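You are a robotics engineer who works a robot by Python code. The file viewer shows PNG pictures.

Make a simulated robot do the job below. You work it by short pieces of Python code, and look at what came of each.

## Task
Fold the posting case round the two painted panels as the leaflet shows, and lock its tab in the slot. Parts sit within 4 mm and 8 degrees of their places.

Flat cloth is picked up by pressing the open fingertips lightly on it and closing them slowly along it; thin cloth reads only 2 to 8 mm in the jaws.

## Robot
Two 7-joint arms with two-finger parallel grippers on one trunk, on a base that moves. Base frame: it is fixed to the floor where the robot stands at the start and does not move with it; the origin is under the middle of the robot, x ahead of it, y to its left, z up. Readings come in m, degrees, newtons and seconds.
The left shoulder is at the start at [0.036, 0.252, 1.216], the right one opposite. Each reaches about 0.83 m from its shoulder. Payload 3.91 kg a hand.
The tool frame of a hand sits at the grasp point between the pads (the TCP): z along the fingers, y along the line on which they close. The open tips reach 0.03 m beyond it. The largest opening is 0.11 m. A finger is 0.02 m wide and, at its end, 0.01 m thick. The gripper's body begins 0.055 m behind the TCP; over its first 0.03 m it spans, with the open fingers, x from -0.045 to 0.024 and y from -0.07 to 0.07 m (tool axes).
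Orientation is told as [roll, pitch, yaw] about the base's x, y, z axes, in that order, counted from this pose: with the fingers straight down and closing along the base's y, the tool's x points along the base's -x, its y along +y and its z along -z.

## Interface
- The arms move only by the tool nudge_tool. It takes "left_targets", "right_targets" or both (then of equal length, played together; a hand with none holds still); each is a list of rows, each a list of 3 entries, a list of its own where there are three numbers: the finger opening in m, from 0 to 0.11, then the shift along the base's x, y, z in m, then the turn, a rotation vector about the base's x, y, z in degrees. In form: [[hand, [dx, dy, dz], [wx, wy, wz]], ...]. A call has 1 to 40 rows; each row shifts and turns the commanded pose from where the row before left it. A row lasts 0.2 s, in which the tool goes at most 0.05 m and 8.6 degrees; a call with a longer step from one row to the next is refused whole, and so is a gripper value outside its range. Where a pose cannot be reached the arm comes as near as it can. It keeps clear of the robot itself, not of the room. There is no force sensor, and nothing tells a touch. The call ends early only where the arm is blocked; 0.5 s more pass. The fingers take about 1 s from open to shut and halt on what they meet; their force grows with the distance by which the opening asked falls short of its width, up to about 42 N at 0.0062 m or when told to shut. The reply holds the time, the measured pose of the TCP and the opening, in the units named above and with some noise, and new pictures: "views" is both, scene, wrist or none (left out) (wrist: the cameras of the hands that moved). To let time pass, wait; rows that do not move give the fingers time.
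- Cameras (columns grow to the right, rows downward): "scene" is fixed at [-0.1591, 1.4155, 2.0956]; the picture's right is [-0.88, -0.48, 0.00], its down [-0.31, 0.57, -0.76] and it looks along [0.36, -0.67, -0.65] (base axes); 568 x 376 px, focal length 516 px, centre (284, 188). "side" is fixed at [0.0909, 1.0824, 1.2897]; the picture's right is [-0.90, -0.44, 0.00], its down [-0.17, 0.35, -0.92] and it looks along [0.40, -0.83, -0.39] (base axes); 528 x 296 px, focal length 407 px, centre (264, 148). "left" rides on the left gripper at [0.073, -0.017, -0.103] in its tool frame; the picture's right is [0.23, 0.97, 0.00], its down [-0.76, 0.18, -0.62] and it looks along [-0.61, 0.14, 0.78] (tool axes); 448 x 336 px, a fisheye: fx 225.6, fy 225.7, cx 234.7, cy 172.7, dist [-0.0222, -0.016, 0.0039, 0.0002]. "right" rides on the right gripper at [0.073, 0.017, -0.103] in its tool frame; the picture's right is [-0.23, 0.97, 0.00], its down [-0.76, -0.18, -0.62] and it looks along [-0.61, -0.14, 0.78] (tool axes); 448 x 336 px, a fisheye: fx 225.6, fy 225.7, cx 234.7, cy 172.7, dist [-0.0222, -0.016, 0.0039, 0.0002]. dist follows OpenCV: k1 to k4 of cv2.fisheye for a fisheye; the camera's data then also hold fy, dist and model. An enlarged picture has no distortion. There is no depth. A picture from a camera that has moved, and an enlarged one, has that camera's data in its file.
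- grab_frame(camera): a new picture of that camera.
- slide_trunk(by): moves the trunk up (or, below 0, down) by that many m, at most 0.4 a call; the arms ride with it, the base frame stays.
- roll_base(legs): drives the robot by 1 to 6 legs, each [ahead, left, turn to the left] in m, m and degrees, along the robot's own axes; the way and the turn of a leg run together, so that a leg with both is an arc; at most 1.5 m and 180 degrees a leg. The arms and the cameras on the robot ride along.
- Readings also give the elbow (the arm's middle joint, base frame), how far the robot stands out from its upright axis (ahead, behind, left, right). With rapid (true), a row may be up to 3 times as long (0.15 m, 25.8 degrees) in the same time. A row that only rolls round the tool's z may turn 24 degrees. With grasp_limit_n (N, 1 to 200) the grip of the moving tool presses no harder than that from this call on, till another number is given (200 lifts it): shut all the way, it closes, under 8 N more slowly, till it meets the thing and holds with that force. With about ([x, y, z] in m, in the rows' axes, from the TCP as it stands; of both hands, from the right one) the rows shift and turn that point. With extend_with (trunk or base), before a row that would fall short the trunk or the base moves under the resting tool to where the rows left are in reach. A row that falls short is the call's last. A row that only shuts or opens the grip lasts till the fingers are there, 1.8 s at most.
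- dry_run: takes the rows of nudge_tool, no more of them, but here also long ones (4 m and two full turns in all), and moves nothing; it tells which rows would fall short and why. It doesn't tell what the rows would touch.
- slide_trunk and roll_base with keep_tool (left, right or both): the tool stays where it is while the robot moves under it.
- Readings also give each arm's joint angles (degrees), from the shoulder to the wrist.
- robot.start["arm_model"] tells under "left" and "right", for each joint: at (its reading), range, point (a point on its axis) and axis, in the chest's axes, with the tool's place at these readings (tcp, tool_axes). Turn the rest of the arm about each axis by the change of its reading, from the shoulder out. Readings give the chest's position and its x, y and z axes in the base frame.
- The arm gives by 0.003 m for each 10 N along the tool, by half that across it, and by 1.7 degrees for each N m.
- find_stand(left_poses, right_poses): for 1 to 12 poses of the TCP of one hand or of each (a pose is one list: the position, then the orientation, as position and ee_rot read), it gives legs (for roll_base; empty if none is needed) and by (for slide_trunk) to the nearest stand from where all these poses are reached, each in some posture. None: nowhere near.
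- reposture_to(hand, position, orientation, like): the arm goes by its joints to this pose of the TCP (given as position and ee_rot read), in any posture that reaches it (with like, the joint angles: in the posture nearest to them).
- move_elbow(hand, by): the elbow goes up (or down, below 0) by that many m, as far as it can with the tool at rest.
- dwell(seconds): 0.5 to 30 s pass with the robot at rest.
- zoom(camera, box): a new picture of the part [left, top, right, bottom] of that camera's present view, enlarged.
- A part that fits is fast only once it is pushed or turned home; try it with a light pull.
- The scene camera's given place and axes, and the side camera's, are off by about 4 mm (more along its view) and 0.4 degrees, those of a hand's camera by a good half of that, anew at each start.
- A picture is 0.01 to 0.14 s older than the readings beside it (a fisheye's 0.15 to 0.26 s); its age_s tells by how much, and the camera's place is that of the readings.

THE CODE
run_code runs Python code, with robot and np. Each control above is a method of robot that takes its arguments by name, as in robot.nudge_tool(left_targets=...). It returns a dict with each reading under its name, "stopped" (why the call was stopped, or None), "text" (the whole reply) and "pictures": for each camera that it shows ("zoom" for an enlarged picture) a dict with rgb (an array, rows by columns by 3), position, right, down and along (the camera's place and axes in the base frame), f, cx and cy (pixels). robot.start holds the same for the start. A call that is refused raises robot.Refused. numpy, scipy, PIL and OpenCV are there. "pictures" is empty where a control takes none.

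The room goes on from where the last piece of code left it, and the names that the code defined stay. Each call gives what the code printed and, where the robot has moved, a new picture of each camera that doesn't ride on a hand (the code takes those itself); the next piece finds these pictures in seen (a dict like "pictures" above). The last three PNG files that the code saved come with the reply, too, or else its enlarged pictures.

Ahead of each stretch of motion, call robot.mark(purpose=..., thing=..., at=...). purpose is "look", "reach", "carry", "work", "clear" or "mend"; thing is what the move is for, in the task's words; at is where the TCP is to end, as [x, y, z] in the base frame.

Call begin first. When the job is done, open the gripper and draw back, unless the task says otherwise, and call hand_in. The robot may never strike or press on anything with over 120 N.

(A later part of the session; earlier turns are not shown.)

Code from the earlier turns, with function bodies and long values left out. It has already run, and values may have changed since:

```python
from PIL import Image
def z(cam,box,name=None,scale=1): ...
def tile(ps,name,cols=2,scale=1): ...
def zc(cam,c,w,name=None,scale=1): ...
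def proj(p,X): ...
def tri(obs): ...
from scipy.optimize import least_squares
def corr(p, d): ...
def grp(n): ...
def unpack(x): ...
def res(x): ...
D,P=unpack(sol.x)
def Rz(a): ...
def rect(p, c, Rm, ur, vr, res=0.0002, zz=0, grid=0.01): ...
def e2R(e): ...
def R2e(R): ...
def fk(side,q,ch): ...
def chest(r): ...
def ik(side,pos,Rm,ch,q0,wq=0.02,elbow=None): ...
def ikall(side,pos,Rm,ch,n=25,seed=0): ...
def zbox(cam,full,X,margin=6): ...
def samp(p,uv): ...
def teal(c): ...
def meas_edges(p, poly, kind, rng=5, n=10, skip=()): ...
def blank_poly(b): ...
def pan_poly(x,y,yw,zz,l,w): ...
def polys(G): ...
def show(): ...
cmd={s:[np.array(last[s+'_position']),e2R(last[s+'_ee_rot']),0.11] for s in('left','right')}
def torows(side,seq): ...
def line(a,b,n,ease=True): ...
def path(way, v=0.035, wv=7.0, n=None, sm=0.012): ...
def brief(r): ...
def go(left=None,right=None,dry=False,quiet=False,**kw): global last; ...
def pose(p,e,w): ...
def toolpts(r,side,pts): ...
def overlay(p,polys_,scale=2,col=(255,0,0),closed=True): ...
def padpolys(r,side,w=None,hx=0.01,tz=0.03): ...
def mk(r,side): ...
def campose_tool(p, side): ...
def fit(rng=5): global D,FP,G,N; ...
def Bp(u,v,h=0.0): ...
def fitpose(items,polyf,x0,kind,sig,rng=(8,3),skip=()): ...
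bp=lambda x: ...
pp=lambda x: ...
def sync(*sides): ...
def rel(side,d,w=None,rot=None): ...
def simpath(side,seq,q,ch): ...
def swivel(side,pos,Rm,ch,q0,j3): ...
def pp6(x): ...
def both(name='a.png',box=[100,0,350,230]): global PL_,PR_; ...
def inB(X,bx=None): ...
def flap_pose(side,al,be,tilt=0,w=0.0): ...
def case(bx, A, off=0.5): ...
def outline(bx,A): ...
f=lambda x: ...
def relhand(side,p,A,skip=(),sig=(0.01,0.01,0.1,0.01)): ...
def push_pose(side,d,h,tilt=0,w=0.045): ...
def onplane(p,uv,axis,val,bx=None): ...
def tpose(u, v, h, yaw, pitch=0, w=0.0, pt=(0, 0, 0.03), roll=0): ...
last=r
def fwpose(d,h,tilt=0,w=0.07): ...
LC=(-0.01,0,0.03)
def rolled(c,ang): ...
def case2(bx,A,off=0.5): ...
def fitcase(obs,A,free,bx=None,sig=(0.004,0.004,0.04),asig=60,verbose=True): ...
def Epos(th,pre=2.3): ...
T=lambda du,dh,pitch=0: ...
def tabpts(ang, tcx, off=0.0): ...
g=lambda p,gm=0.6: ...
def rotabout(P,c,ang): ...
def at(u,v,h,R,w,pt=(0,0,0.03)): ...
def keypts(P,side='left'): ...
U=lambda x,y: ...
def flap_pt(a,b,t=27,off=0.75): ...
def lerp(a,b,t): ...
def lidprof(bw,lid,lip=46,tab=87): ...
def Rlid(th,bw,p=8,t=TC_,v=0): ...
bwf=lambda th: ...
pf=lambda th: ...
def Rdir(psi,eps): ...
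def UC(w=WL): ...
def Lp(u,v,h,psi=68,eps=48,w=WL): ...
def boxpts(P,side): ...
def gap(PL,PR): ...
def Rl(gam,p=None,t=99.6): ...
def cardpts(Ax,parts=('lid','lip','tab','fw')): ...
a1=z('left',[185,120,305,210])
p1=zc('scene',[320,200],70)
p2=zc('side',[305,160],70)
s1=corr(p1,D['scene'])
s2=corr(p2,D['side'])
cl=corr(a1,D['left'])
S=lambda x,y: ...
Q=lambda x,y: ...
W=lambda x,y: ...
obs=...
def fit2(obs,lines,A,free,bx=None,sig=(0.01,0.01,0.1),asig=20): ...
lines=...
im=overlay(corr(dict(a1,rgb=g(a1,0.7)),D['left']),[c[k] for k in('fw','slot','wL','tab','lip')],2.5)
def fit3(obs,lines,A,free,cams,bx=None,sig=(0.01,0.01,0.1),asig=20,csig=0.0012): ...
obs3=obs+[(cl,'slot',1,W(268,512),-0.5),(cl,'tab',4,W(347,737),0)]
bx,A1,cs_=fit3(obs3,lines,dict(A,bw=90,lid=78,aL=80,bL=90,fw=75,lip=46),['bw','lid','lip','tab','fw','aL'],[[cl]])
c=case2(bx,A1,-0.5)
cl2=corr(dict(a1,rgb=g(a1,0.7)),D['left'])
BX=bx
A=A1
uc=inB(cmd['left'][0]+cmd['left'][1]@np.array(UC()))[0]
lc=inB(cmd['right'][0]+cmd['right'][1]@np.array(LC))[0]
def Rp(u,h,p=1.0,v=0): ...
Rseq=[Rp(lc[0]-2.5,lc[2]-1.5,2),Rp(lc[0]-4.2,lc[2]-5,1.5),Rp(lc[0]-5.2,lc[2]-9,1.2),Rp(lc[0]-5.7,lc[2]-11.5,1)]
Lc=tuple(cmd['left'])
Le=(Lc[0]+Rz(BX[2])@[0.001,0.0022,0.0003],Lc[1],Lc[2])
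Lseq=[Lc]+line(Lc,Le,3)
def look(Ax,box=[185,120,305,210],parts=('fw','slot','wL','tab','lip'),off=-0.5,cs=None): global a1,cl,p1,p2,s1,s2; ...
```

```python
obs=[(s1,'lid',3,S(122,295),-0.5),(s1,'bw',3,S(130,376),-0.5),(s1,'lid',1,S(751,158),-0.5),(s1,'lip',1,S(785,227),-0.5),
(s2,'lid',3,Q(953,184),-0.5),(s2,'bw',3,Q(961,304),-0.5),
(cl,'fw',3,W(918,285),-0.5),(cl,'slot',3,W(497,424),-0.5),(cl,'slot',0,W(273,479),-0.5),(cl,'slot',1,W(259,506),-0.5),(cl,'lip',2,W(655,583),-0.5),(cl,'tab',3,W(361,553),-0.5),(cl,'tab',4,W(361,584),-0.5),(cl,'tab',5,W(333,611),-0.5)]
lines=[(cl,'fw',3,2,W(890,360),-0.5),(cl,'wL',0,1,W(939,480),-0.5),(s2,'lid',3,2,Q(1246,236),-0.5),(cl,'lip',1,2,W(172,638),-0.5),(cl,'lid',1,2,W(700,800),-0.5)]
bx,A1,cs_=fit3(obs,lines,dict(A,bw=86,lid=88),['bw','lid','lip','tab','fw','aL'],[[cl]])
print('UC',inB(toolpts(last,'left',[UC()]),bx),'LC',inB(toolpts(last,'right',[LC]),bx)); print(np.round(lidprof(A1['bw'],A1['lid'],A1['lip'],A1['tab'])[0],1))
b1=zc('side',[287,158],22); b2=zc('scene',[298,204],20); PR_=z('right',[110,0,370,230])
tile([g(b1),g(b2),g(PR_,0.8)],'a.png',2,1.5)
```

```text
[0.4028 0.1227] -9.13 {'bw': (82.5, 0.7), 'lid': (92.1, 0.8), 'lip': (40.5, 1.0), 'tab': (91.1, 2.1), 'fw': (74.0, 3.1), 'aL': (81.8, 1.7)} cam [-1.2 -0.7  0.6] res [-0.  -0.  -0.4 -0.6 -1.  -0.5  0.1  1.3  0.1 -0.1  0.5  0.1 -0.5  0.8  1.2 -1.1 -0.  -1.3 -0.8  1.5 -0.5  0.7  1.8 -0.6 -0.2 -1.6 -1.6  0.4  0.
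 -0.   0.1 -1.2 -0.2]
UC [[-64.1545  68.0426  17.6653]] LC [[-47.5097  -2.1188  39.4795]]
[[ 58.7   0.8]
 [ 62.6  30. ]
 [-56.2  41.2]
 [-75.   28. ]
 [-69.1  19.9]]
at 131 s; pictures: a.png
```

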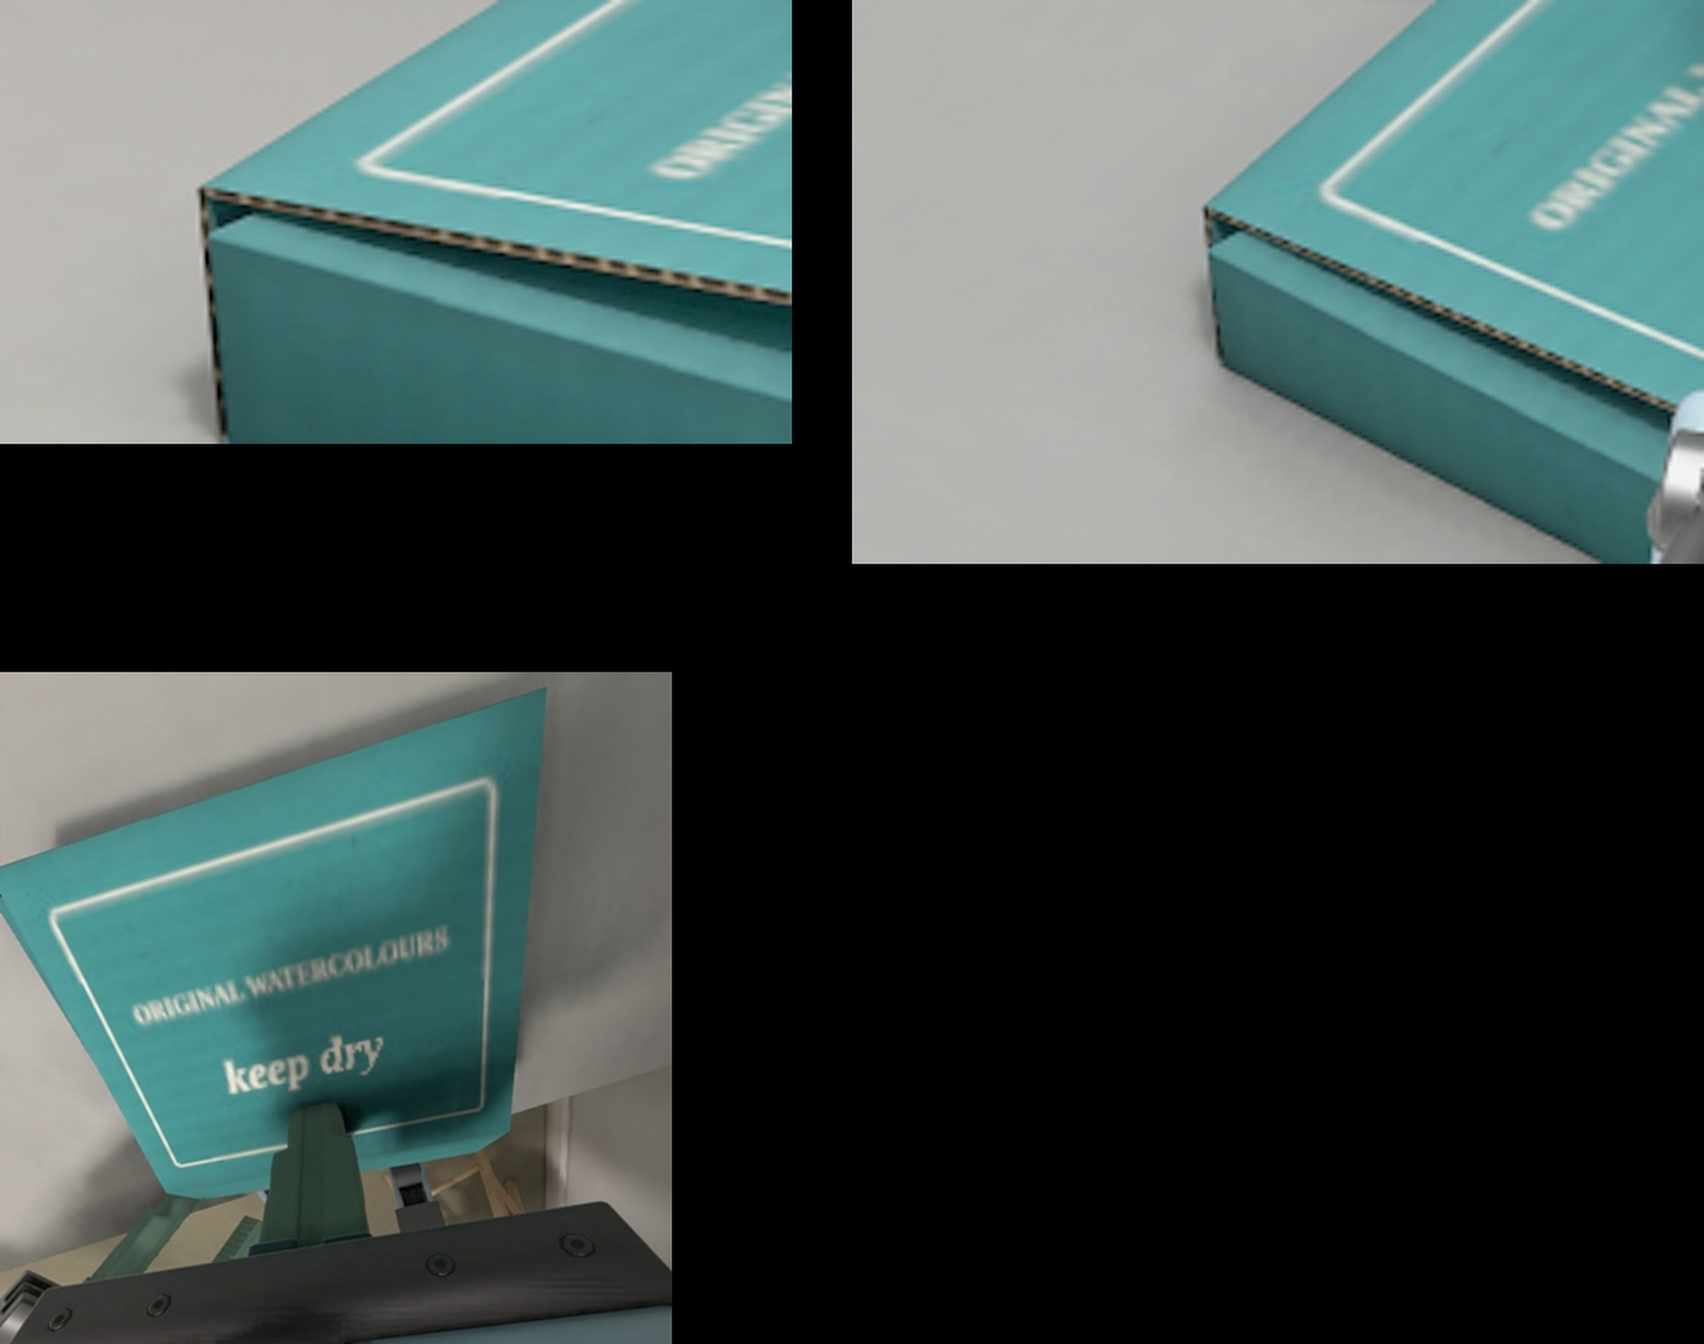

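```python
BX=bx; A=A1
uc=inB(cmd['left'][0]+cmd['left'][1]@np.array(UC()))[0]; lc=inB(cmd['right'][0]+cmd['right'][1]@np.array(LC))[0]; print(uc,lc)
Rseq=[Rp(lc[0]-0.5,37.5,0.8,lc[1]),Rp(lc[0]-1.2,34.5,0.5,lc[1]),Rp(lc[0]-2.0,32.8,0.3,lc[1]),Rp(lc[0]-2.8,31.8,0,lc[1]),Rp(lc[0]-3.3,31.2,0,lc[1]),Rp(lc[0]-3.5,31.0,0,lc[1])]
Lseq=[Lp(uc[0],uc[1]+1.5,17.4),Lp(uc[0],72.3,17.3),Lp(uc[0]+1,72.8,17.2),Lp(uc[0]+2.7,73,17.1),Lp(uc[0]+4.3,73,17.0),Lp(-60.2,73,17.0)]
robot.mark(purpose='work',thing='lid and front wall of the posting case',at=[float(x) for x in Rseq[-1][0]])
r=go(left=Lseq,right=Rseq)
look(dict(A,bw=88,lid=91.5,fw=89,lip=42,tab=87))
```

```text
[-65.4601  69.351   17.6   ] [-45.9732  -1.5057  40.1916]
left [0.3231, 0.2255, 0.8527] [-0.2, -41.8, -76.9] w 0.035 err [ 1.1  0.4 -0.6] [0.2 0.2 0.1] q [49.4, 38.8, -70.7, 123.6, 45.2, -53.7, -3.0] elb [0.1927, 0.6376, 0.9879]
right [0.3626, 0.1273, 0.8827] [-0.1, 0.1, 170.8] w 0.0 err [-1.  -0.2  1. ] [ 0.1 -0.1 -0.1] q [79.6, 27.3, -86.0, 114.1, -115.9, 91.7, 94.6] elb [0.3122, -0.1774, 1.0726]
t 132.9 stopped None chest [0.0163, 0.2015, 1.2205] [0.46, 0.28, 0.51, 0.438]
["left joints allow a turn about the tool's z of: [270.0, -220.0]", "right joints allow a turn about the tool's z of: [90.0, -270.0]"]
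UC [[-59.2  73.7  16.2]] LC [[-50.4  -1.8  32. ]]
at 133 s; pictures: scene, side, a.png, b.png
```

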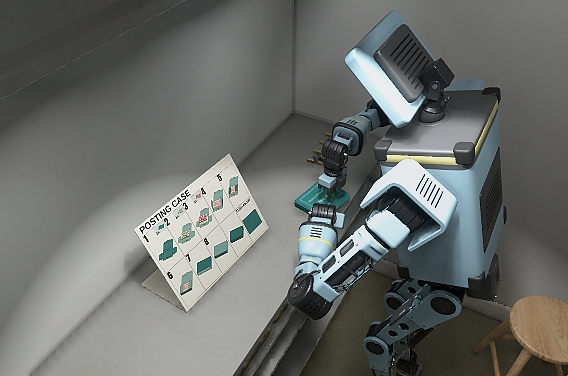

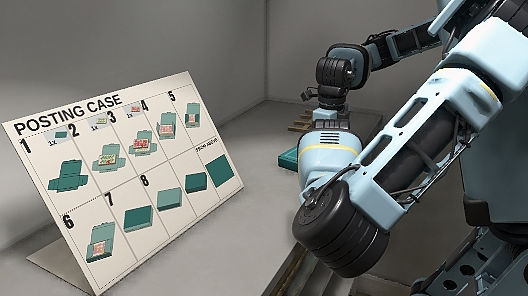

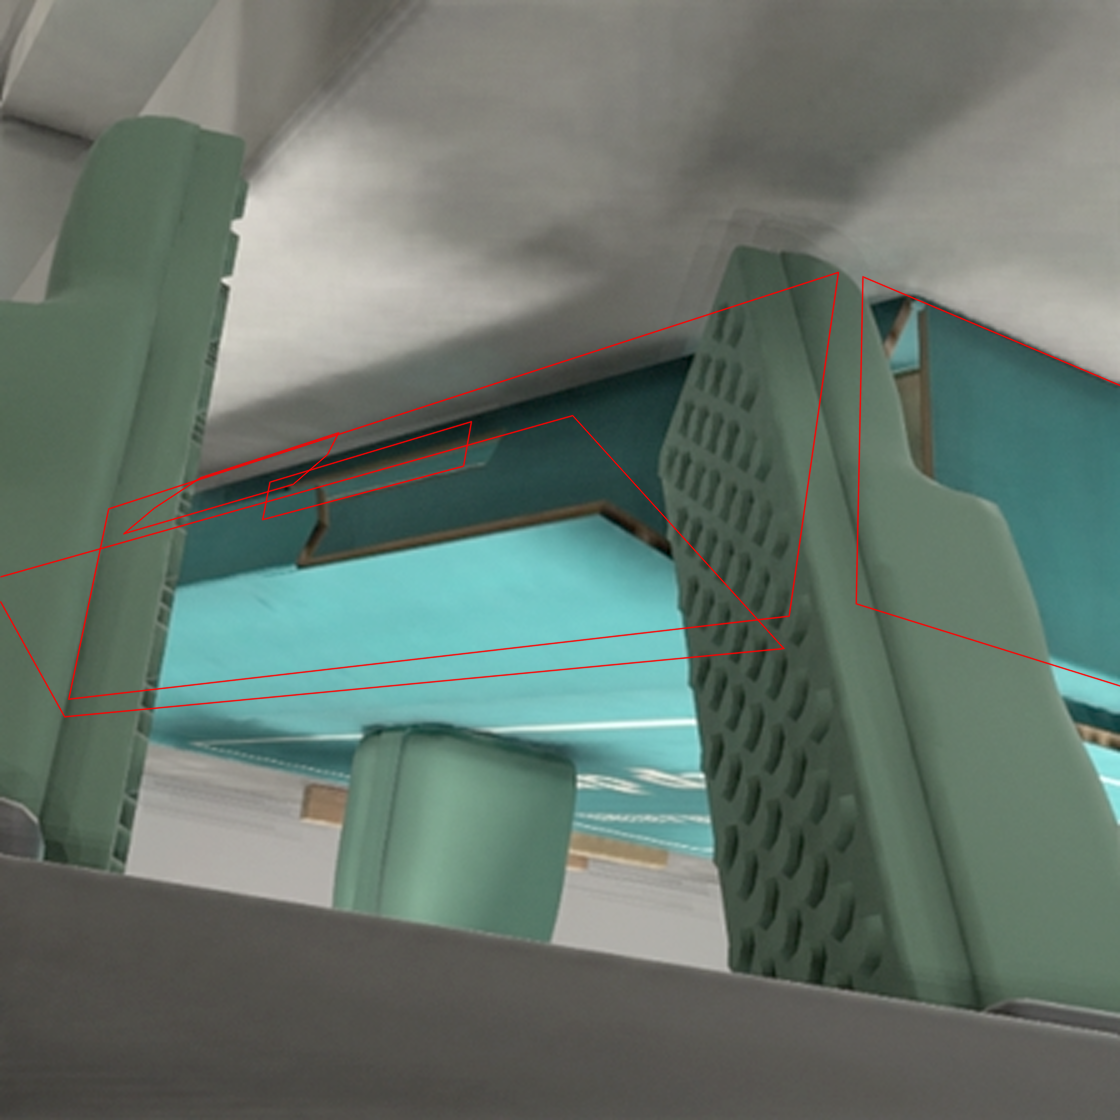

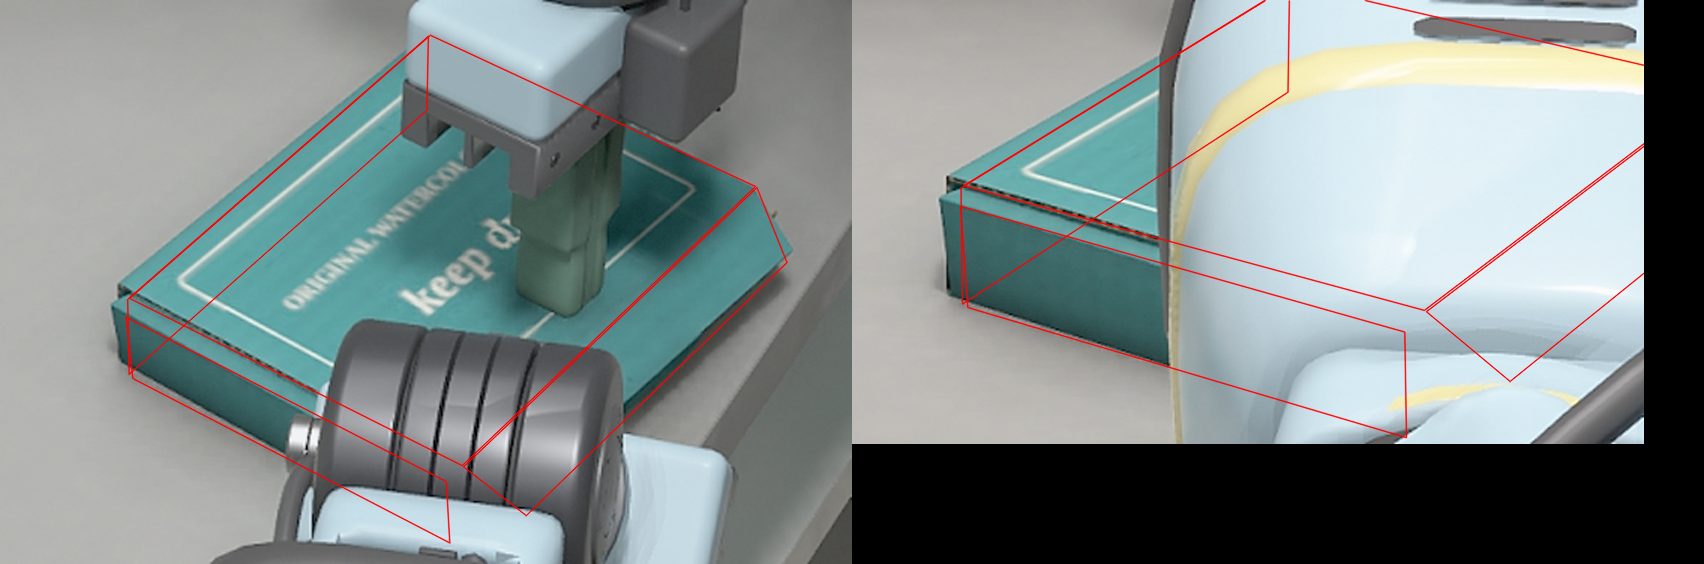

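```python
obs=[(s1,'lid',3,S(118,284),-0.5),(s1,'lid',1,S(757,189),-0.5),(s1,'lip',1,S(792,250),-0.5),(s1,'fw',1,S(776,213),0),(s1,'wL',2,S(111,304),-0.5),(s1,'wL',3,S(121,362),-0.5),
(s2,'lid',3,Q(947,177),-0.5),(s2,'bw',3,Q(947,294),-0.5),(s2,'wL',2,Q(940,198),-0.5),
(cl,'fw',3,W(905,297),-0.5),(cl,'slot',3,W(503,434),-0.5),(cl,'slot',2,W(484,463),-0.5),(cl,'lip',2,W(603,517),-0.5),(cl,'tab',3,W(316,490),-0.5),(cl,'tab',4,W(319,528),-0.5),(cl,'tab',5,W(297,562),-0.5)]
lines=[(cl,'fw',3,2,W(883,345),-0.5),(cl,'wL',0,1,W(932,478),-0.5),(s2,'lid',3,2,Q(1158,240),-0.5),(cl,'lip',1,2,W(180,587),-0.5),(cl,'fw',0,3,W(690,356),-0.5),(cl,'fw',0,3,W(200,490),-0.5),(cl,'wL',1,2,W(1100,674),-0.5),(cl,'lid',2,3,W(1100,742),-0.5)]
bx,A1,cs_=fit3(obs,lines,dict(A,bw=89,lid=91,lip=20,fw=68,aL=75),['bw','lid','lip','tab','fw','aL'],[[cl]])
print('UC',inB(toolpts(last,'left',[UC()]),bx),'LC',inB(toolpts(last,'right',[LC]),bx)); print(np.round(lidprof(A1['bw'],A1['lid'],A1['lip'],A1['tab'])[0],1))
c=case2(bx,A1,-0.5); Image.fromarray(overlay(dict(cl,position=cl['position']+cs_),[c[k] for k in('fw','slot','wL','tab','lip','lid')],2.5)).save('a.png')
b1=z('left',[250,130,400,240]); b2=zc('scene',[342,194],22); PR_=z('right',[90,0,390,230]); b3=zc('side',[287,160],26)
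tile([g(b1),g(b2),g(PR_,0.8),g(b3)],'b.png',2,1.5)
```

```text
[0.406  0.1212] -11.42 {'bw': (87.0, 0.6), 'lid': (92.6, 0.7), 'lip': (20.0, 1.1), 'tab': (94.6, 2.3), 'fw': (69.0, 1.5), 'aL': (78.6, 0.8)} cam [-1.5  0.4  0.4] res [-0.  -0.6 -2.8 -0.3  0.6  0.8  0.1  0.1  0.3  0.5  0.5  0.7 -0.1 -1.1  0.2 -0.7  0.2 -0.   0.1  0.5  0.2 -1.7 -0.1  1.  -1.1  0.6  1.3 -0.6 -0.2
 -2.1 -1.4 -0.2  0.2  0.8  1.2 -1.9 -0.2  0.9 -0.6 -0.3]
UC [[-65.5655  72.1503  16.2296]] LC [[-53.6944  -2.9544  31.9826]]
[[ 58.7   0.8]
 [ 60.2  30.2]
 [-59.1  31. ]
 [-80.7  23.3]
 [-76.6  14.2]]
at 133 s; pictures: a.png, b.png
```

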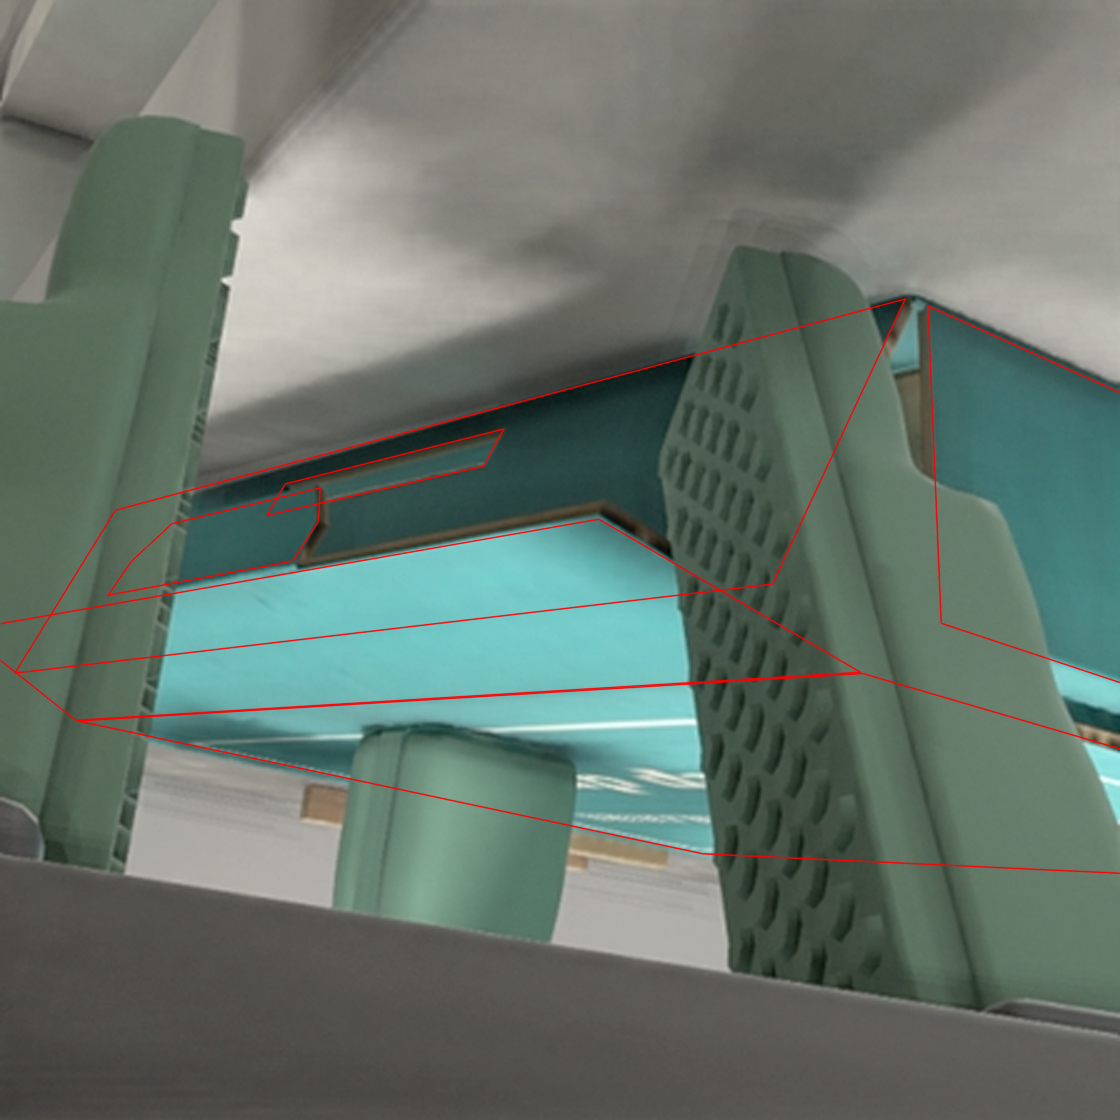

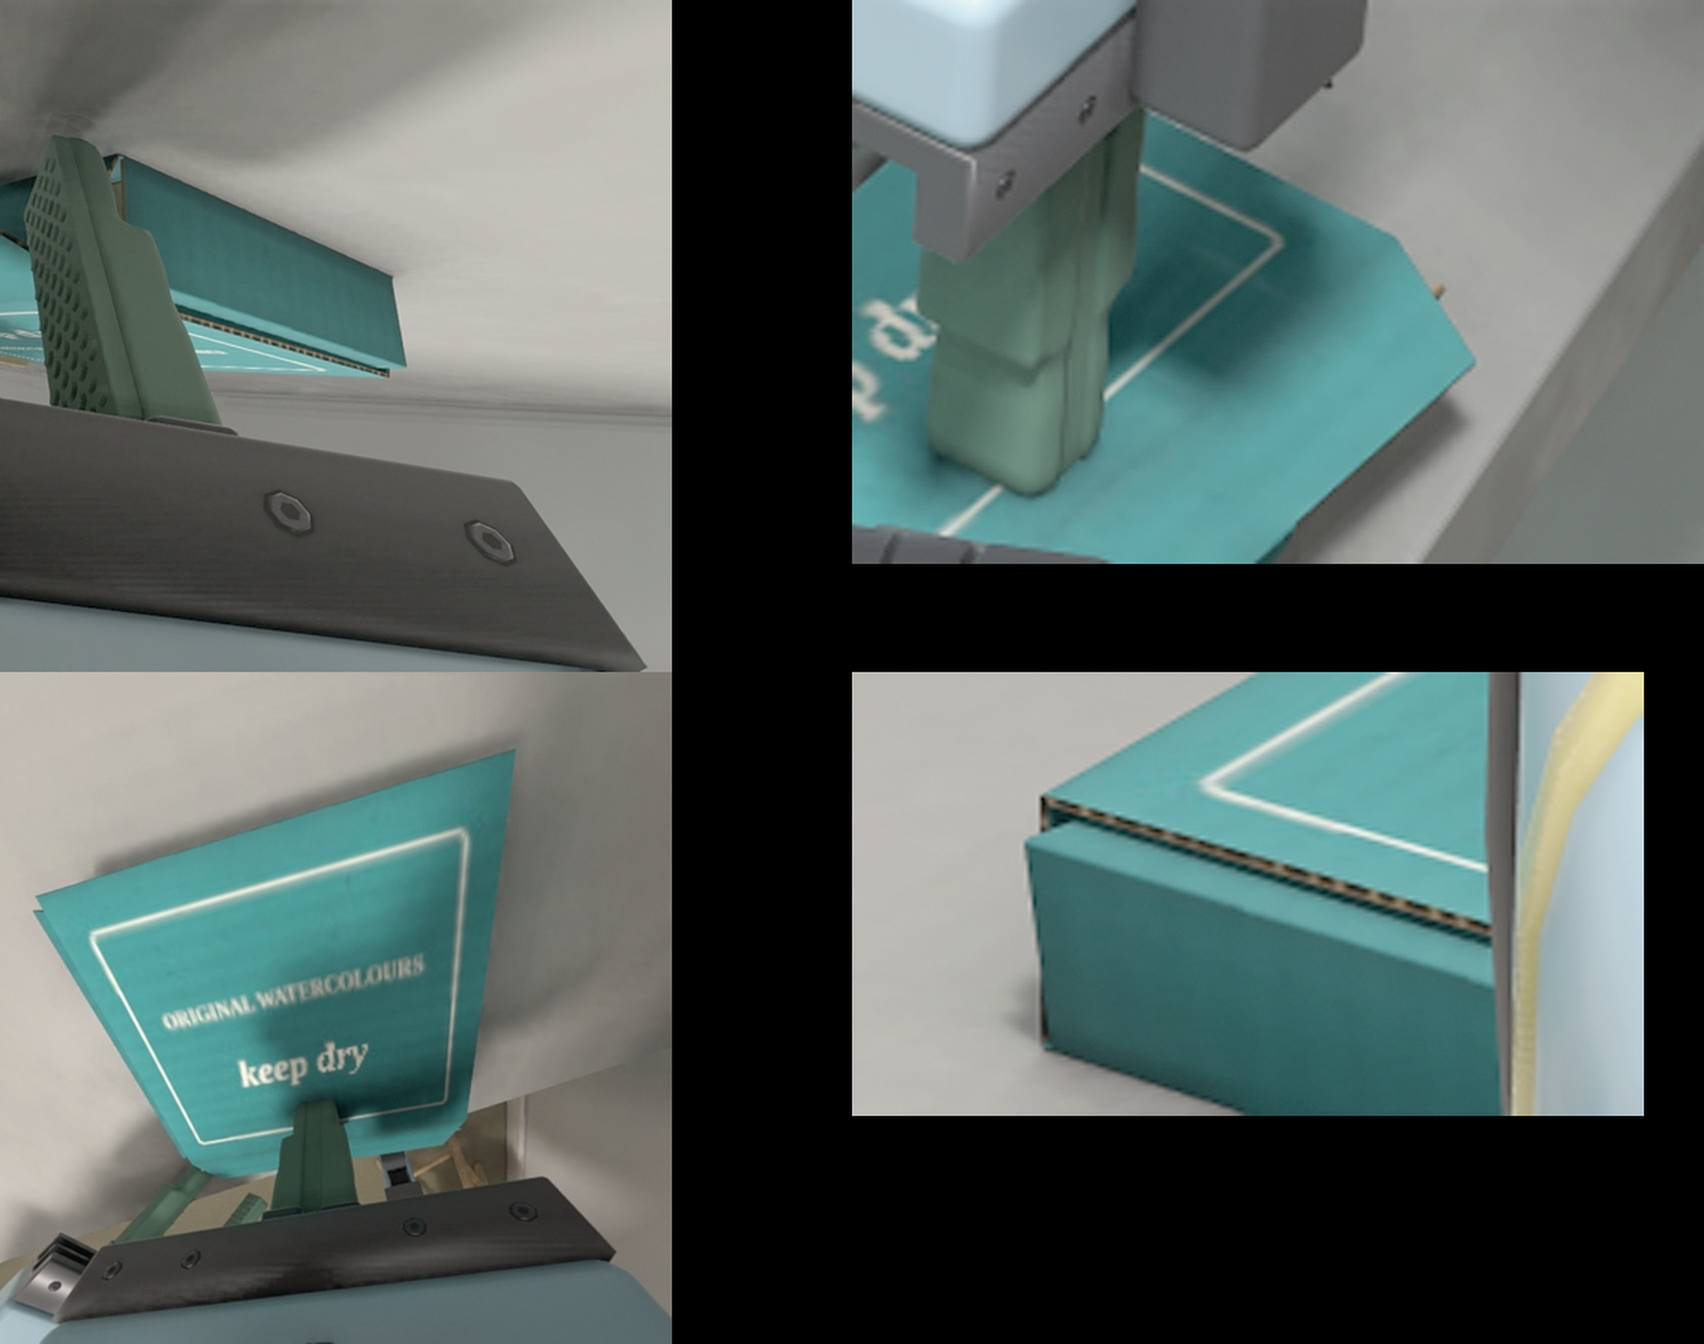

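```python
BX=bx; A=A1
uc=inB(cmd['left'][0]+cmd['left'][1]@np.array(UC()))[0]; lc=inB(cmd['right'][0]+cmd['right'][1]@np.array(LC))[0]; print(uc,lc)
WR=0.106
def Rw(u,h,roll=0.0,w=WR,v=2.0):
    # h,u: of the front corner of the fingertip on the +v side; v: hand centre
    P=tpose(u,v+w*500+3,h,180,0,w,pt=(-0.01,-(w/2+0.003),0.03),roll=roll); return P
Rseq=[Rw(lc[0]+1.5,31.4,0,0.022,-2),Rw(lc[0]+3.5,31.8,0,0.044,-1),Rw(lc[0]+5.5,32.0,0,0.066,0),Rw(lc[0]+7,32.2,0,0.088,1),Rw(lc[0]+7.5,32.3,-0.4),Rw(lc[0]+7.5,32.4,-1.2),
      Rw(lc[0]+7.2,32.5,-1.5),Rw(lc[0]+6.6,32.6,-1.5),Rw(lc[0]+6.0,32.6,-1.5),Rw(lc[0]+5.5,32.6,-1.5),Rw(lc[0]+5.3,32.6,-1.5)]
Lc=tuple(cmd['left'])
Lseq=[Lc]*6+line(Lc,Lp(uc[0]+8,71.3,17.6),5)
P=Rseq[-1]; print(inB([P[0]+P[1]@np.array([-0.01,s*(WR/2+0.003),0.03]) for s in(-1,1)]).round(1), 'gap',gap(Lseq[-1],P))
r=go(left=Lseq,right=Rseq,dry=True)
```

```text
[-66.5098  71.4095  17.    ] [-52.8193  -2.6089  31.    ]
[[-47.5  58.   32.6]
 [-47.5 -54.   35.5]] gap 14.006849185057344
dry 11 every row is in reach
at 133 s; pictures: scene, side
```

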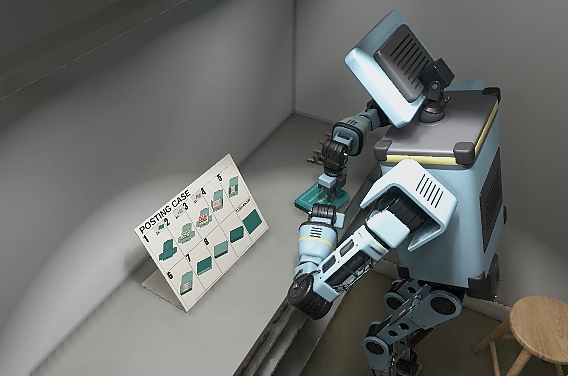

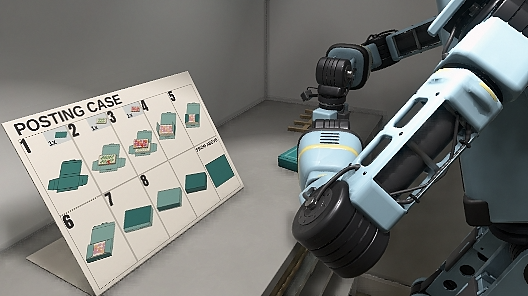

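```python
robot.mark(purpose='mend',thing='lid of the posting case',at=[float(x) for x in Rseq[6][0]])
r=go(right=Rseq[:7])
look(A,parts=('fw','slot','wL','tab','lip','lid'))
print(inB(toolpts(last,'right',[(-0.01,s*(WR/2+0.003),0.03) for s in(-1,1)])).round(1))
```

```text
left [0.3234, 0.2252, 0.8528] [-0.1, -41.8, -76.9] w 0.0352 err [ 1.4  0.1 -0.5] [0.2 0.1 0.2] q [49.4, 38.8, -70.7, 123.6, 45.1, -53.7, -3.0] elb [0.1927, 0.6376, 0.9879]
right [0.3729, 0.1307, 0.8828] [1.1, 0.0, 168.6] w 0.1057 err [ 1.3 -0.3 -1.9] [ 0.4 -0.1  0. ] q [80.1, 25.7, -85.5, 111.6, -115.1, 93.1, 96.0] elb [0.3155, -0.1649, 1.076]
t 134.4 stopped None chest [0.0164, 0.2013, 1.2205] [0.468, 0.28, 0.51, 0.429]
["right joints allow a turn about the tool's z of: [90.0, -270.0]"]
UC [[-65.2  72.   16.4]] LC [[-44.3   2.2  32.1]]
[[-44.3  58.2  31. ]
 [-44.3 -53.8  33.2]]
at 135 s; pictures: scene, side, a.png, b.png
```

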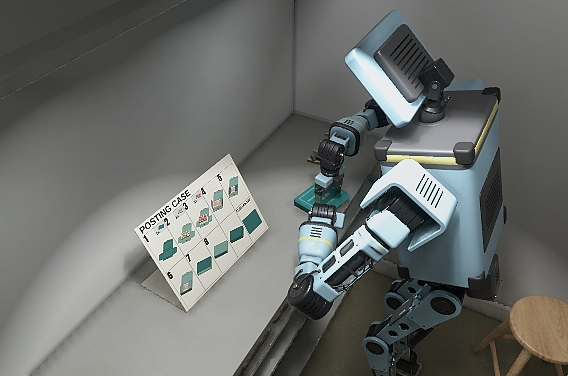

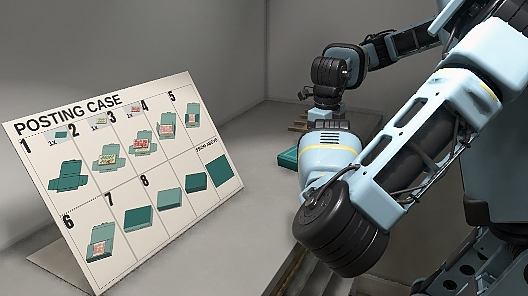

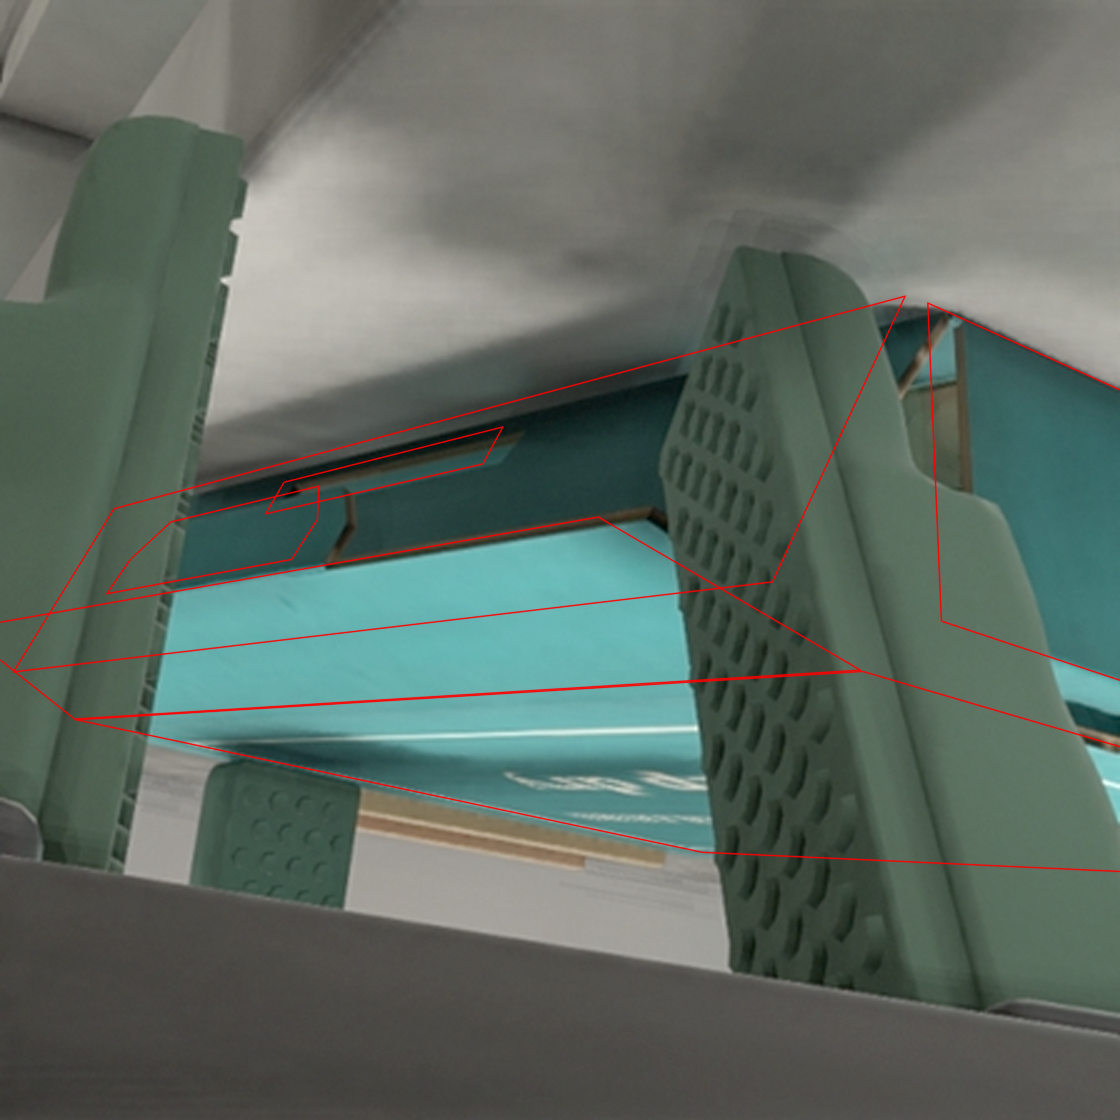

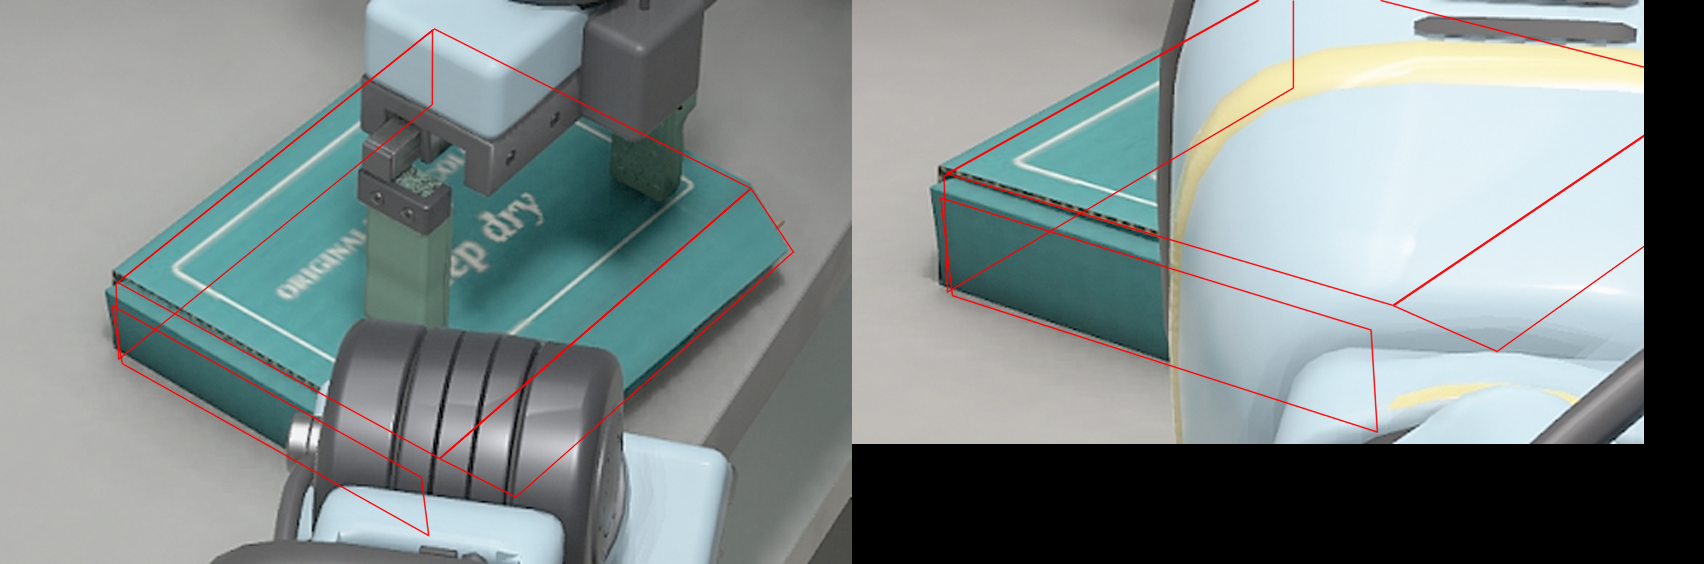

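```python
obs=[(s1,'lid',3,S(113,271),-0.5),(s1,'lip',1,S(789,250),-0.5),(s1,'fw',1,S(783,222),0),(s1,'wL',2,S(105,291),-0.5),(s1,'wL',3,S(116,349),-0.5),
(s2,'lid',3,Q(939,166),-0.5),(s2,'bw',3,Q(939,285),-0.5),(s2,'wL',2,Q(931,187),-0.5),
(cl,'fw',3,W(946,315),-0.5),(cl,'slot',3,W(525,433),-0.5),(cl,'slot',2,W(505,461),-0.5),(cl,'lip',2,W(651,520),-0.5),(cl,'tab',3,W(344,491),-0.5),(cl,'tab',4,W(347,528),-0.5),(cl,'tab',5,W(326,565),-0.5)]
lines=[(cl,'fw',3,2,W(897,386),-0.5),(cl,'wL',0,1,W(973,490),-0.5),(s2,'lid',3,2,Q(1158,232),-0.5),(cl,'lip',1,2,W(172,591),-0.5),(cl,'fw',0,3,W(685,374),-0.5),(cl,'fw',0,3,W(200,493),-0.5),(cl,'wL',1,2,W(1100,674),-0.5),(cl,'lid',2,3,W(1100,745),-0.5)]
bx,A1,cs_=fit3(obs,lines,dict(A,fw=62),['bw','lid','lip','tab','fw','aL'],[[cl]])
print('UC',inB(toolpts(last,'left',[UC()]),bx),'R tips',inB(toolpts(last,'right',[(-0.01,s*(WR/2+0.003),0.03) for s in(-1,1)]),bx).round(1)); print(np.round(lidprof(A1['bw'],A1['lid'],A1['lip'],A1['tab'])[0],1))
c=case2(bx,A1,-0.5); Image.fromarray(overlay(dict(cl,position=cl['position']+cs_),[c[k] for k in('fw','slot','wL','tab','lip','lid')],2.5)).save('a.png')
```

```text
[0.4089 0.1187] -12.77 {'bw': (87.8, 0.6), 'lid': (91.6, 0.7), 'lip': (22.0, 1.1), 'tab': (91.8, 2.4), 'fw': (59.7, 1.3), 'aL': (79.0, 0.8)} cam [-1.2 -0.2  0.4] res [-0.1 -0.3 -0.   0.4  0.1 -0.1  0.1  0.3 -0.1  0.7 -0.2 -0.6 -0.4 -1.2 -0.1  0.1 -0.1 -0.7  0.6 -0.6 -0.8  0.7 -1.1  1.3  1.  -0.8  0.4 -1.8 -0.8
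 -0.7  0.1  0.5  0.2 -2.1 -0.4  0.8 -0.6 -0.1]
UC [[-70.2089  72.1782  16.3653]] R tips [[-49.1  58.9  31. ]
 [-46.4 -53.1  33.2]]
[[ 58.7   0.8]
 [ 59.8  30.2]
 [-59.5  31.5]
 [-80.9  23.1]
 [-76.9  13.9]]
at 135 s; pictures: a.png
```

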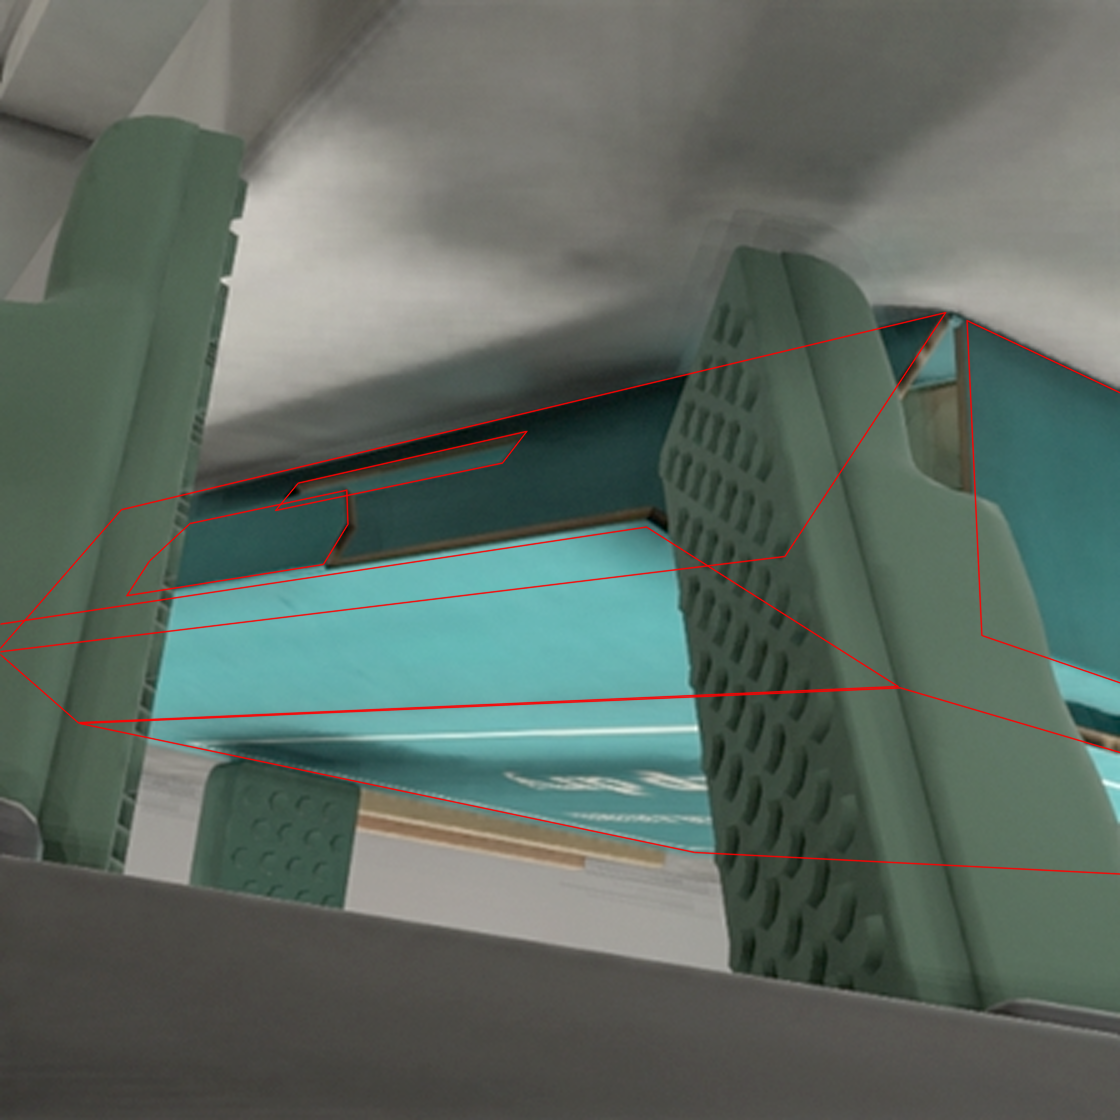

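```python
BX=bx; A=A1
def relB(side,du,dv=0,dh=0,w=None,base=None):
    p,R,ww=cmd[side] if base is None else base
    return (p+Rz(BX[2])@np.array([du,dv,dh])/1000,R,ww if w is None else w)
Lseq=line(tuple(cmd['left']),relB('left',12,-0.8,0.6),6)
Rseq=line(tuple(cmd['right']),relB('right',-1.5,0,0.3),6)
robot.mark(purpose='work',thing='front wall of the posting case',at=[float(x) for x in Lseq[-1][0]])
r=go(left=Lseq,right=Rseq)
look(dict(A,fw=86,lip=40,bw=90,lid=89.2),parts=('fw','slot','wL','tab','lip','lid'))
print(inB(toolpts(last,'right',[(-0.01,s*(WR/2+0.003),0.03) for s in(-1,1)])).round(1))
```

```text
left [0.3352, 0.2208, 0.8525] [-0.2, -41.8, -76.9] w 0.035 err [ 1.7 -0.8 -1.4] [0.2 0.2 0.1] q [50.7, 37.6, -70.5, 121.6, 46.7, -53.7, -4.0] elb [0.2007, 0.6326, 0.9856]
right [0.3691, 0.1318, 0.8853] [1.1, 0.1, 168.6] w 0.1057 err [-1.1  0.5  0.3] [ 0.4 -0.2  0. ] q [80.1, 25.7, -85.5, 112.3, -115.2, 93.4, 96.7] elb [0.3155, -0.1649, 1.076]
t 136.0 stopped None chest [0.0164, 0.2013, 1.2205] [0.465, 0.28, 0.504, 0.429]
["left joints allow a turn about the tool's z of: [280.0, -220.0]", "right joints allow a turn about the tool's z of: [90.0, -270.0]"]
UC [[-57.8  70.4  16. ]] LC [[-51.6   3.1  34.6]]
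[[-53.   59.1  33.5]
 [-50.3 -52.8  35.7]]
at 136 s; pictures: scene, side, a.png, b.png
```

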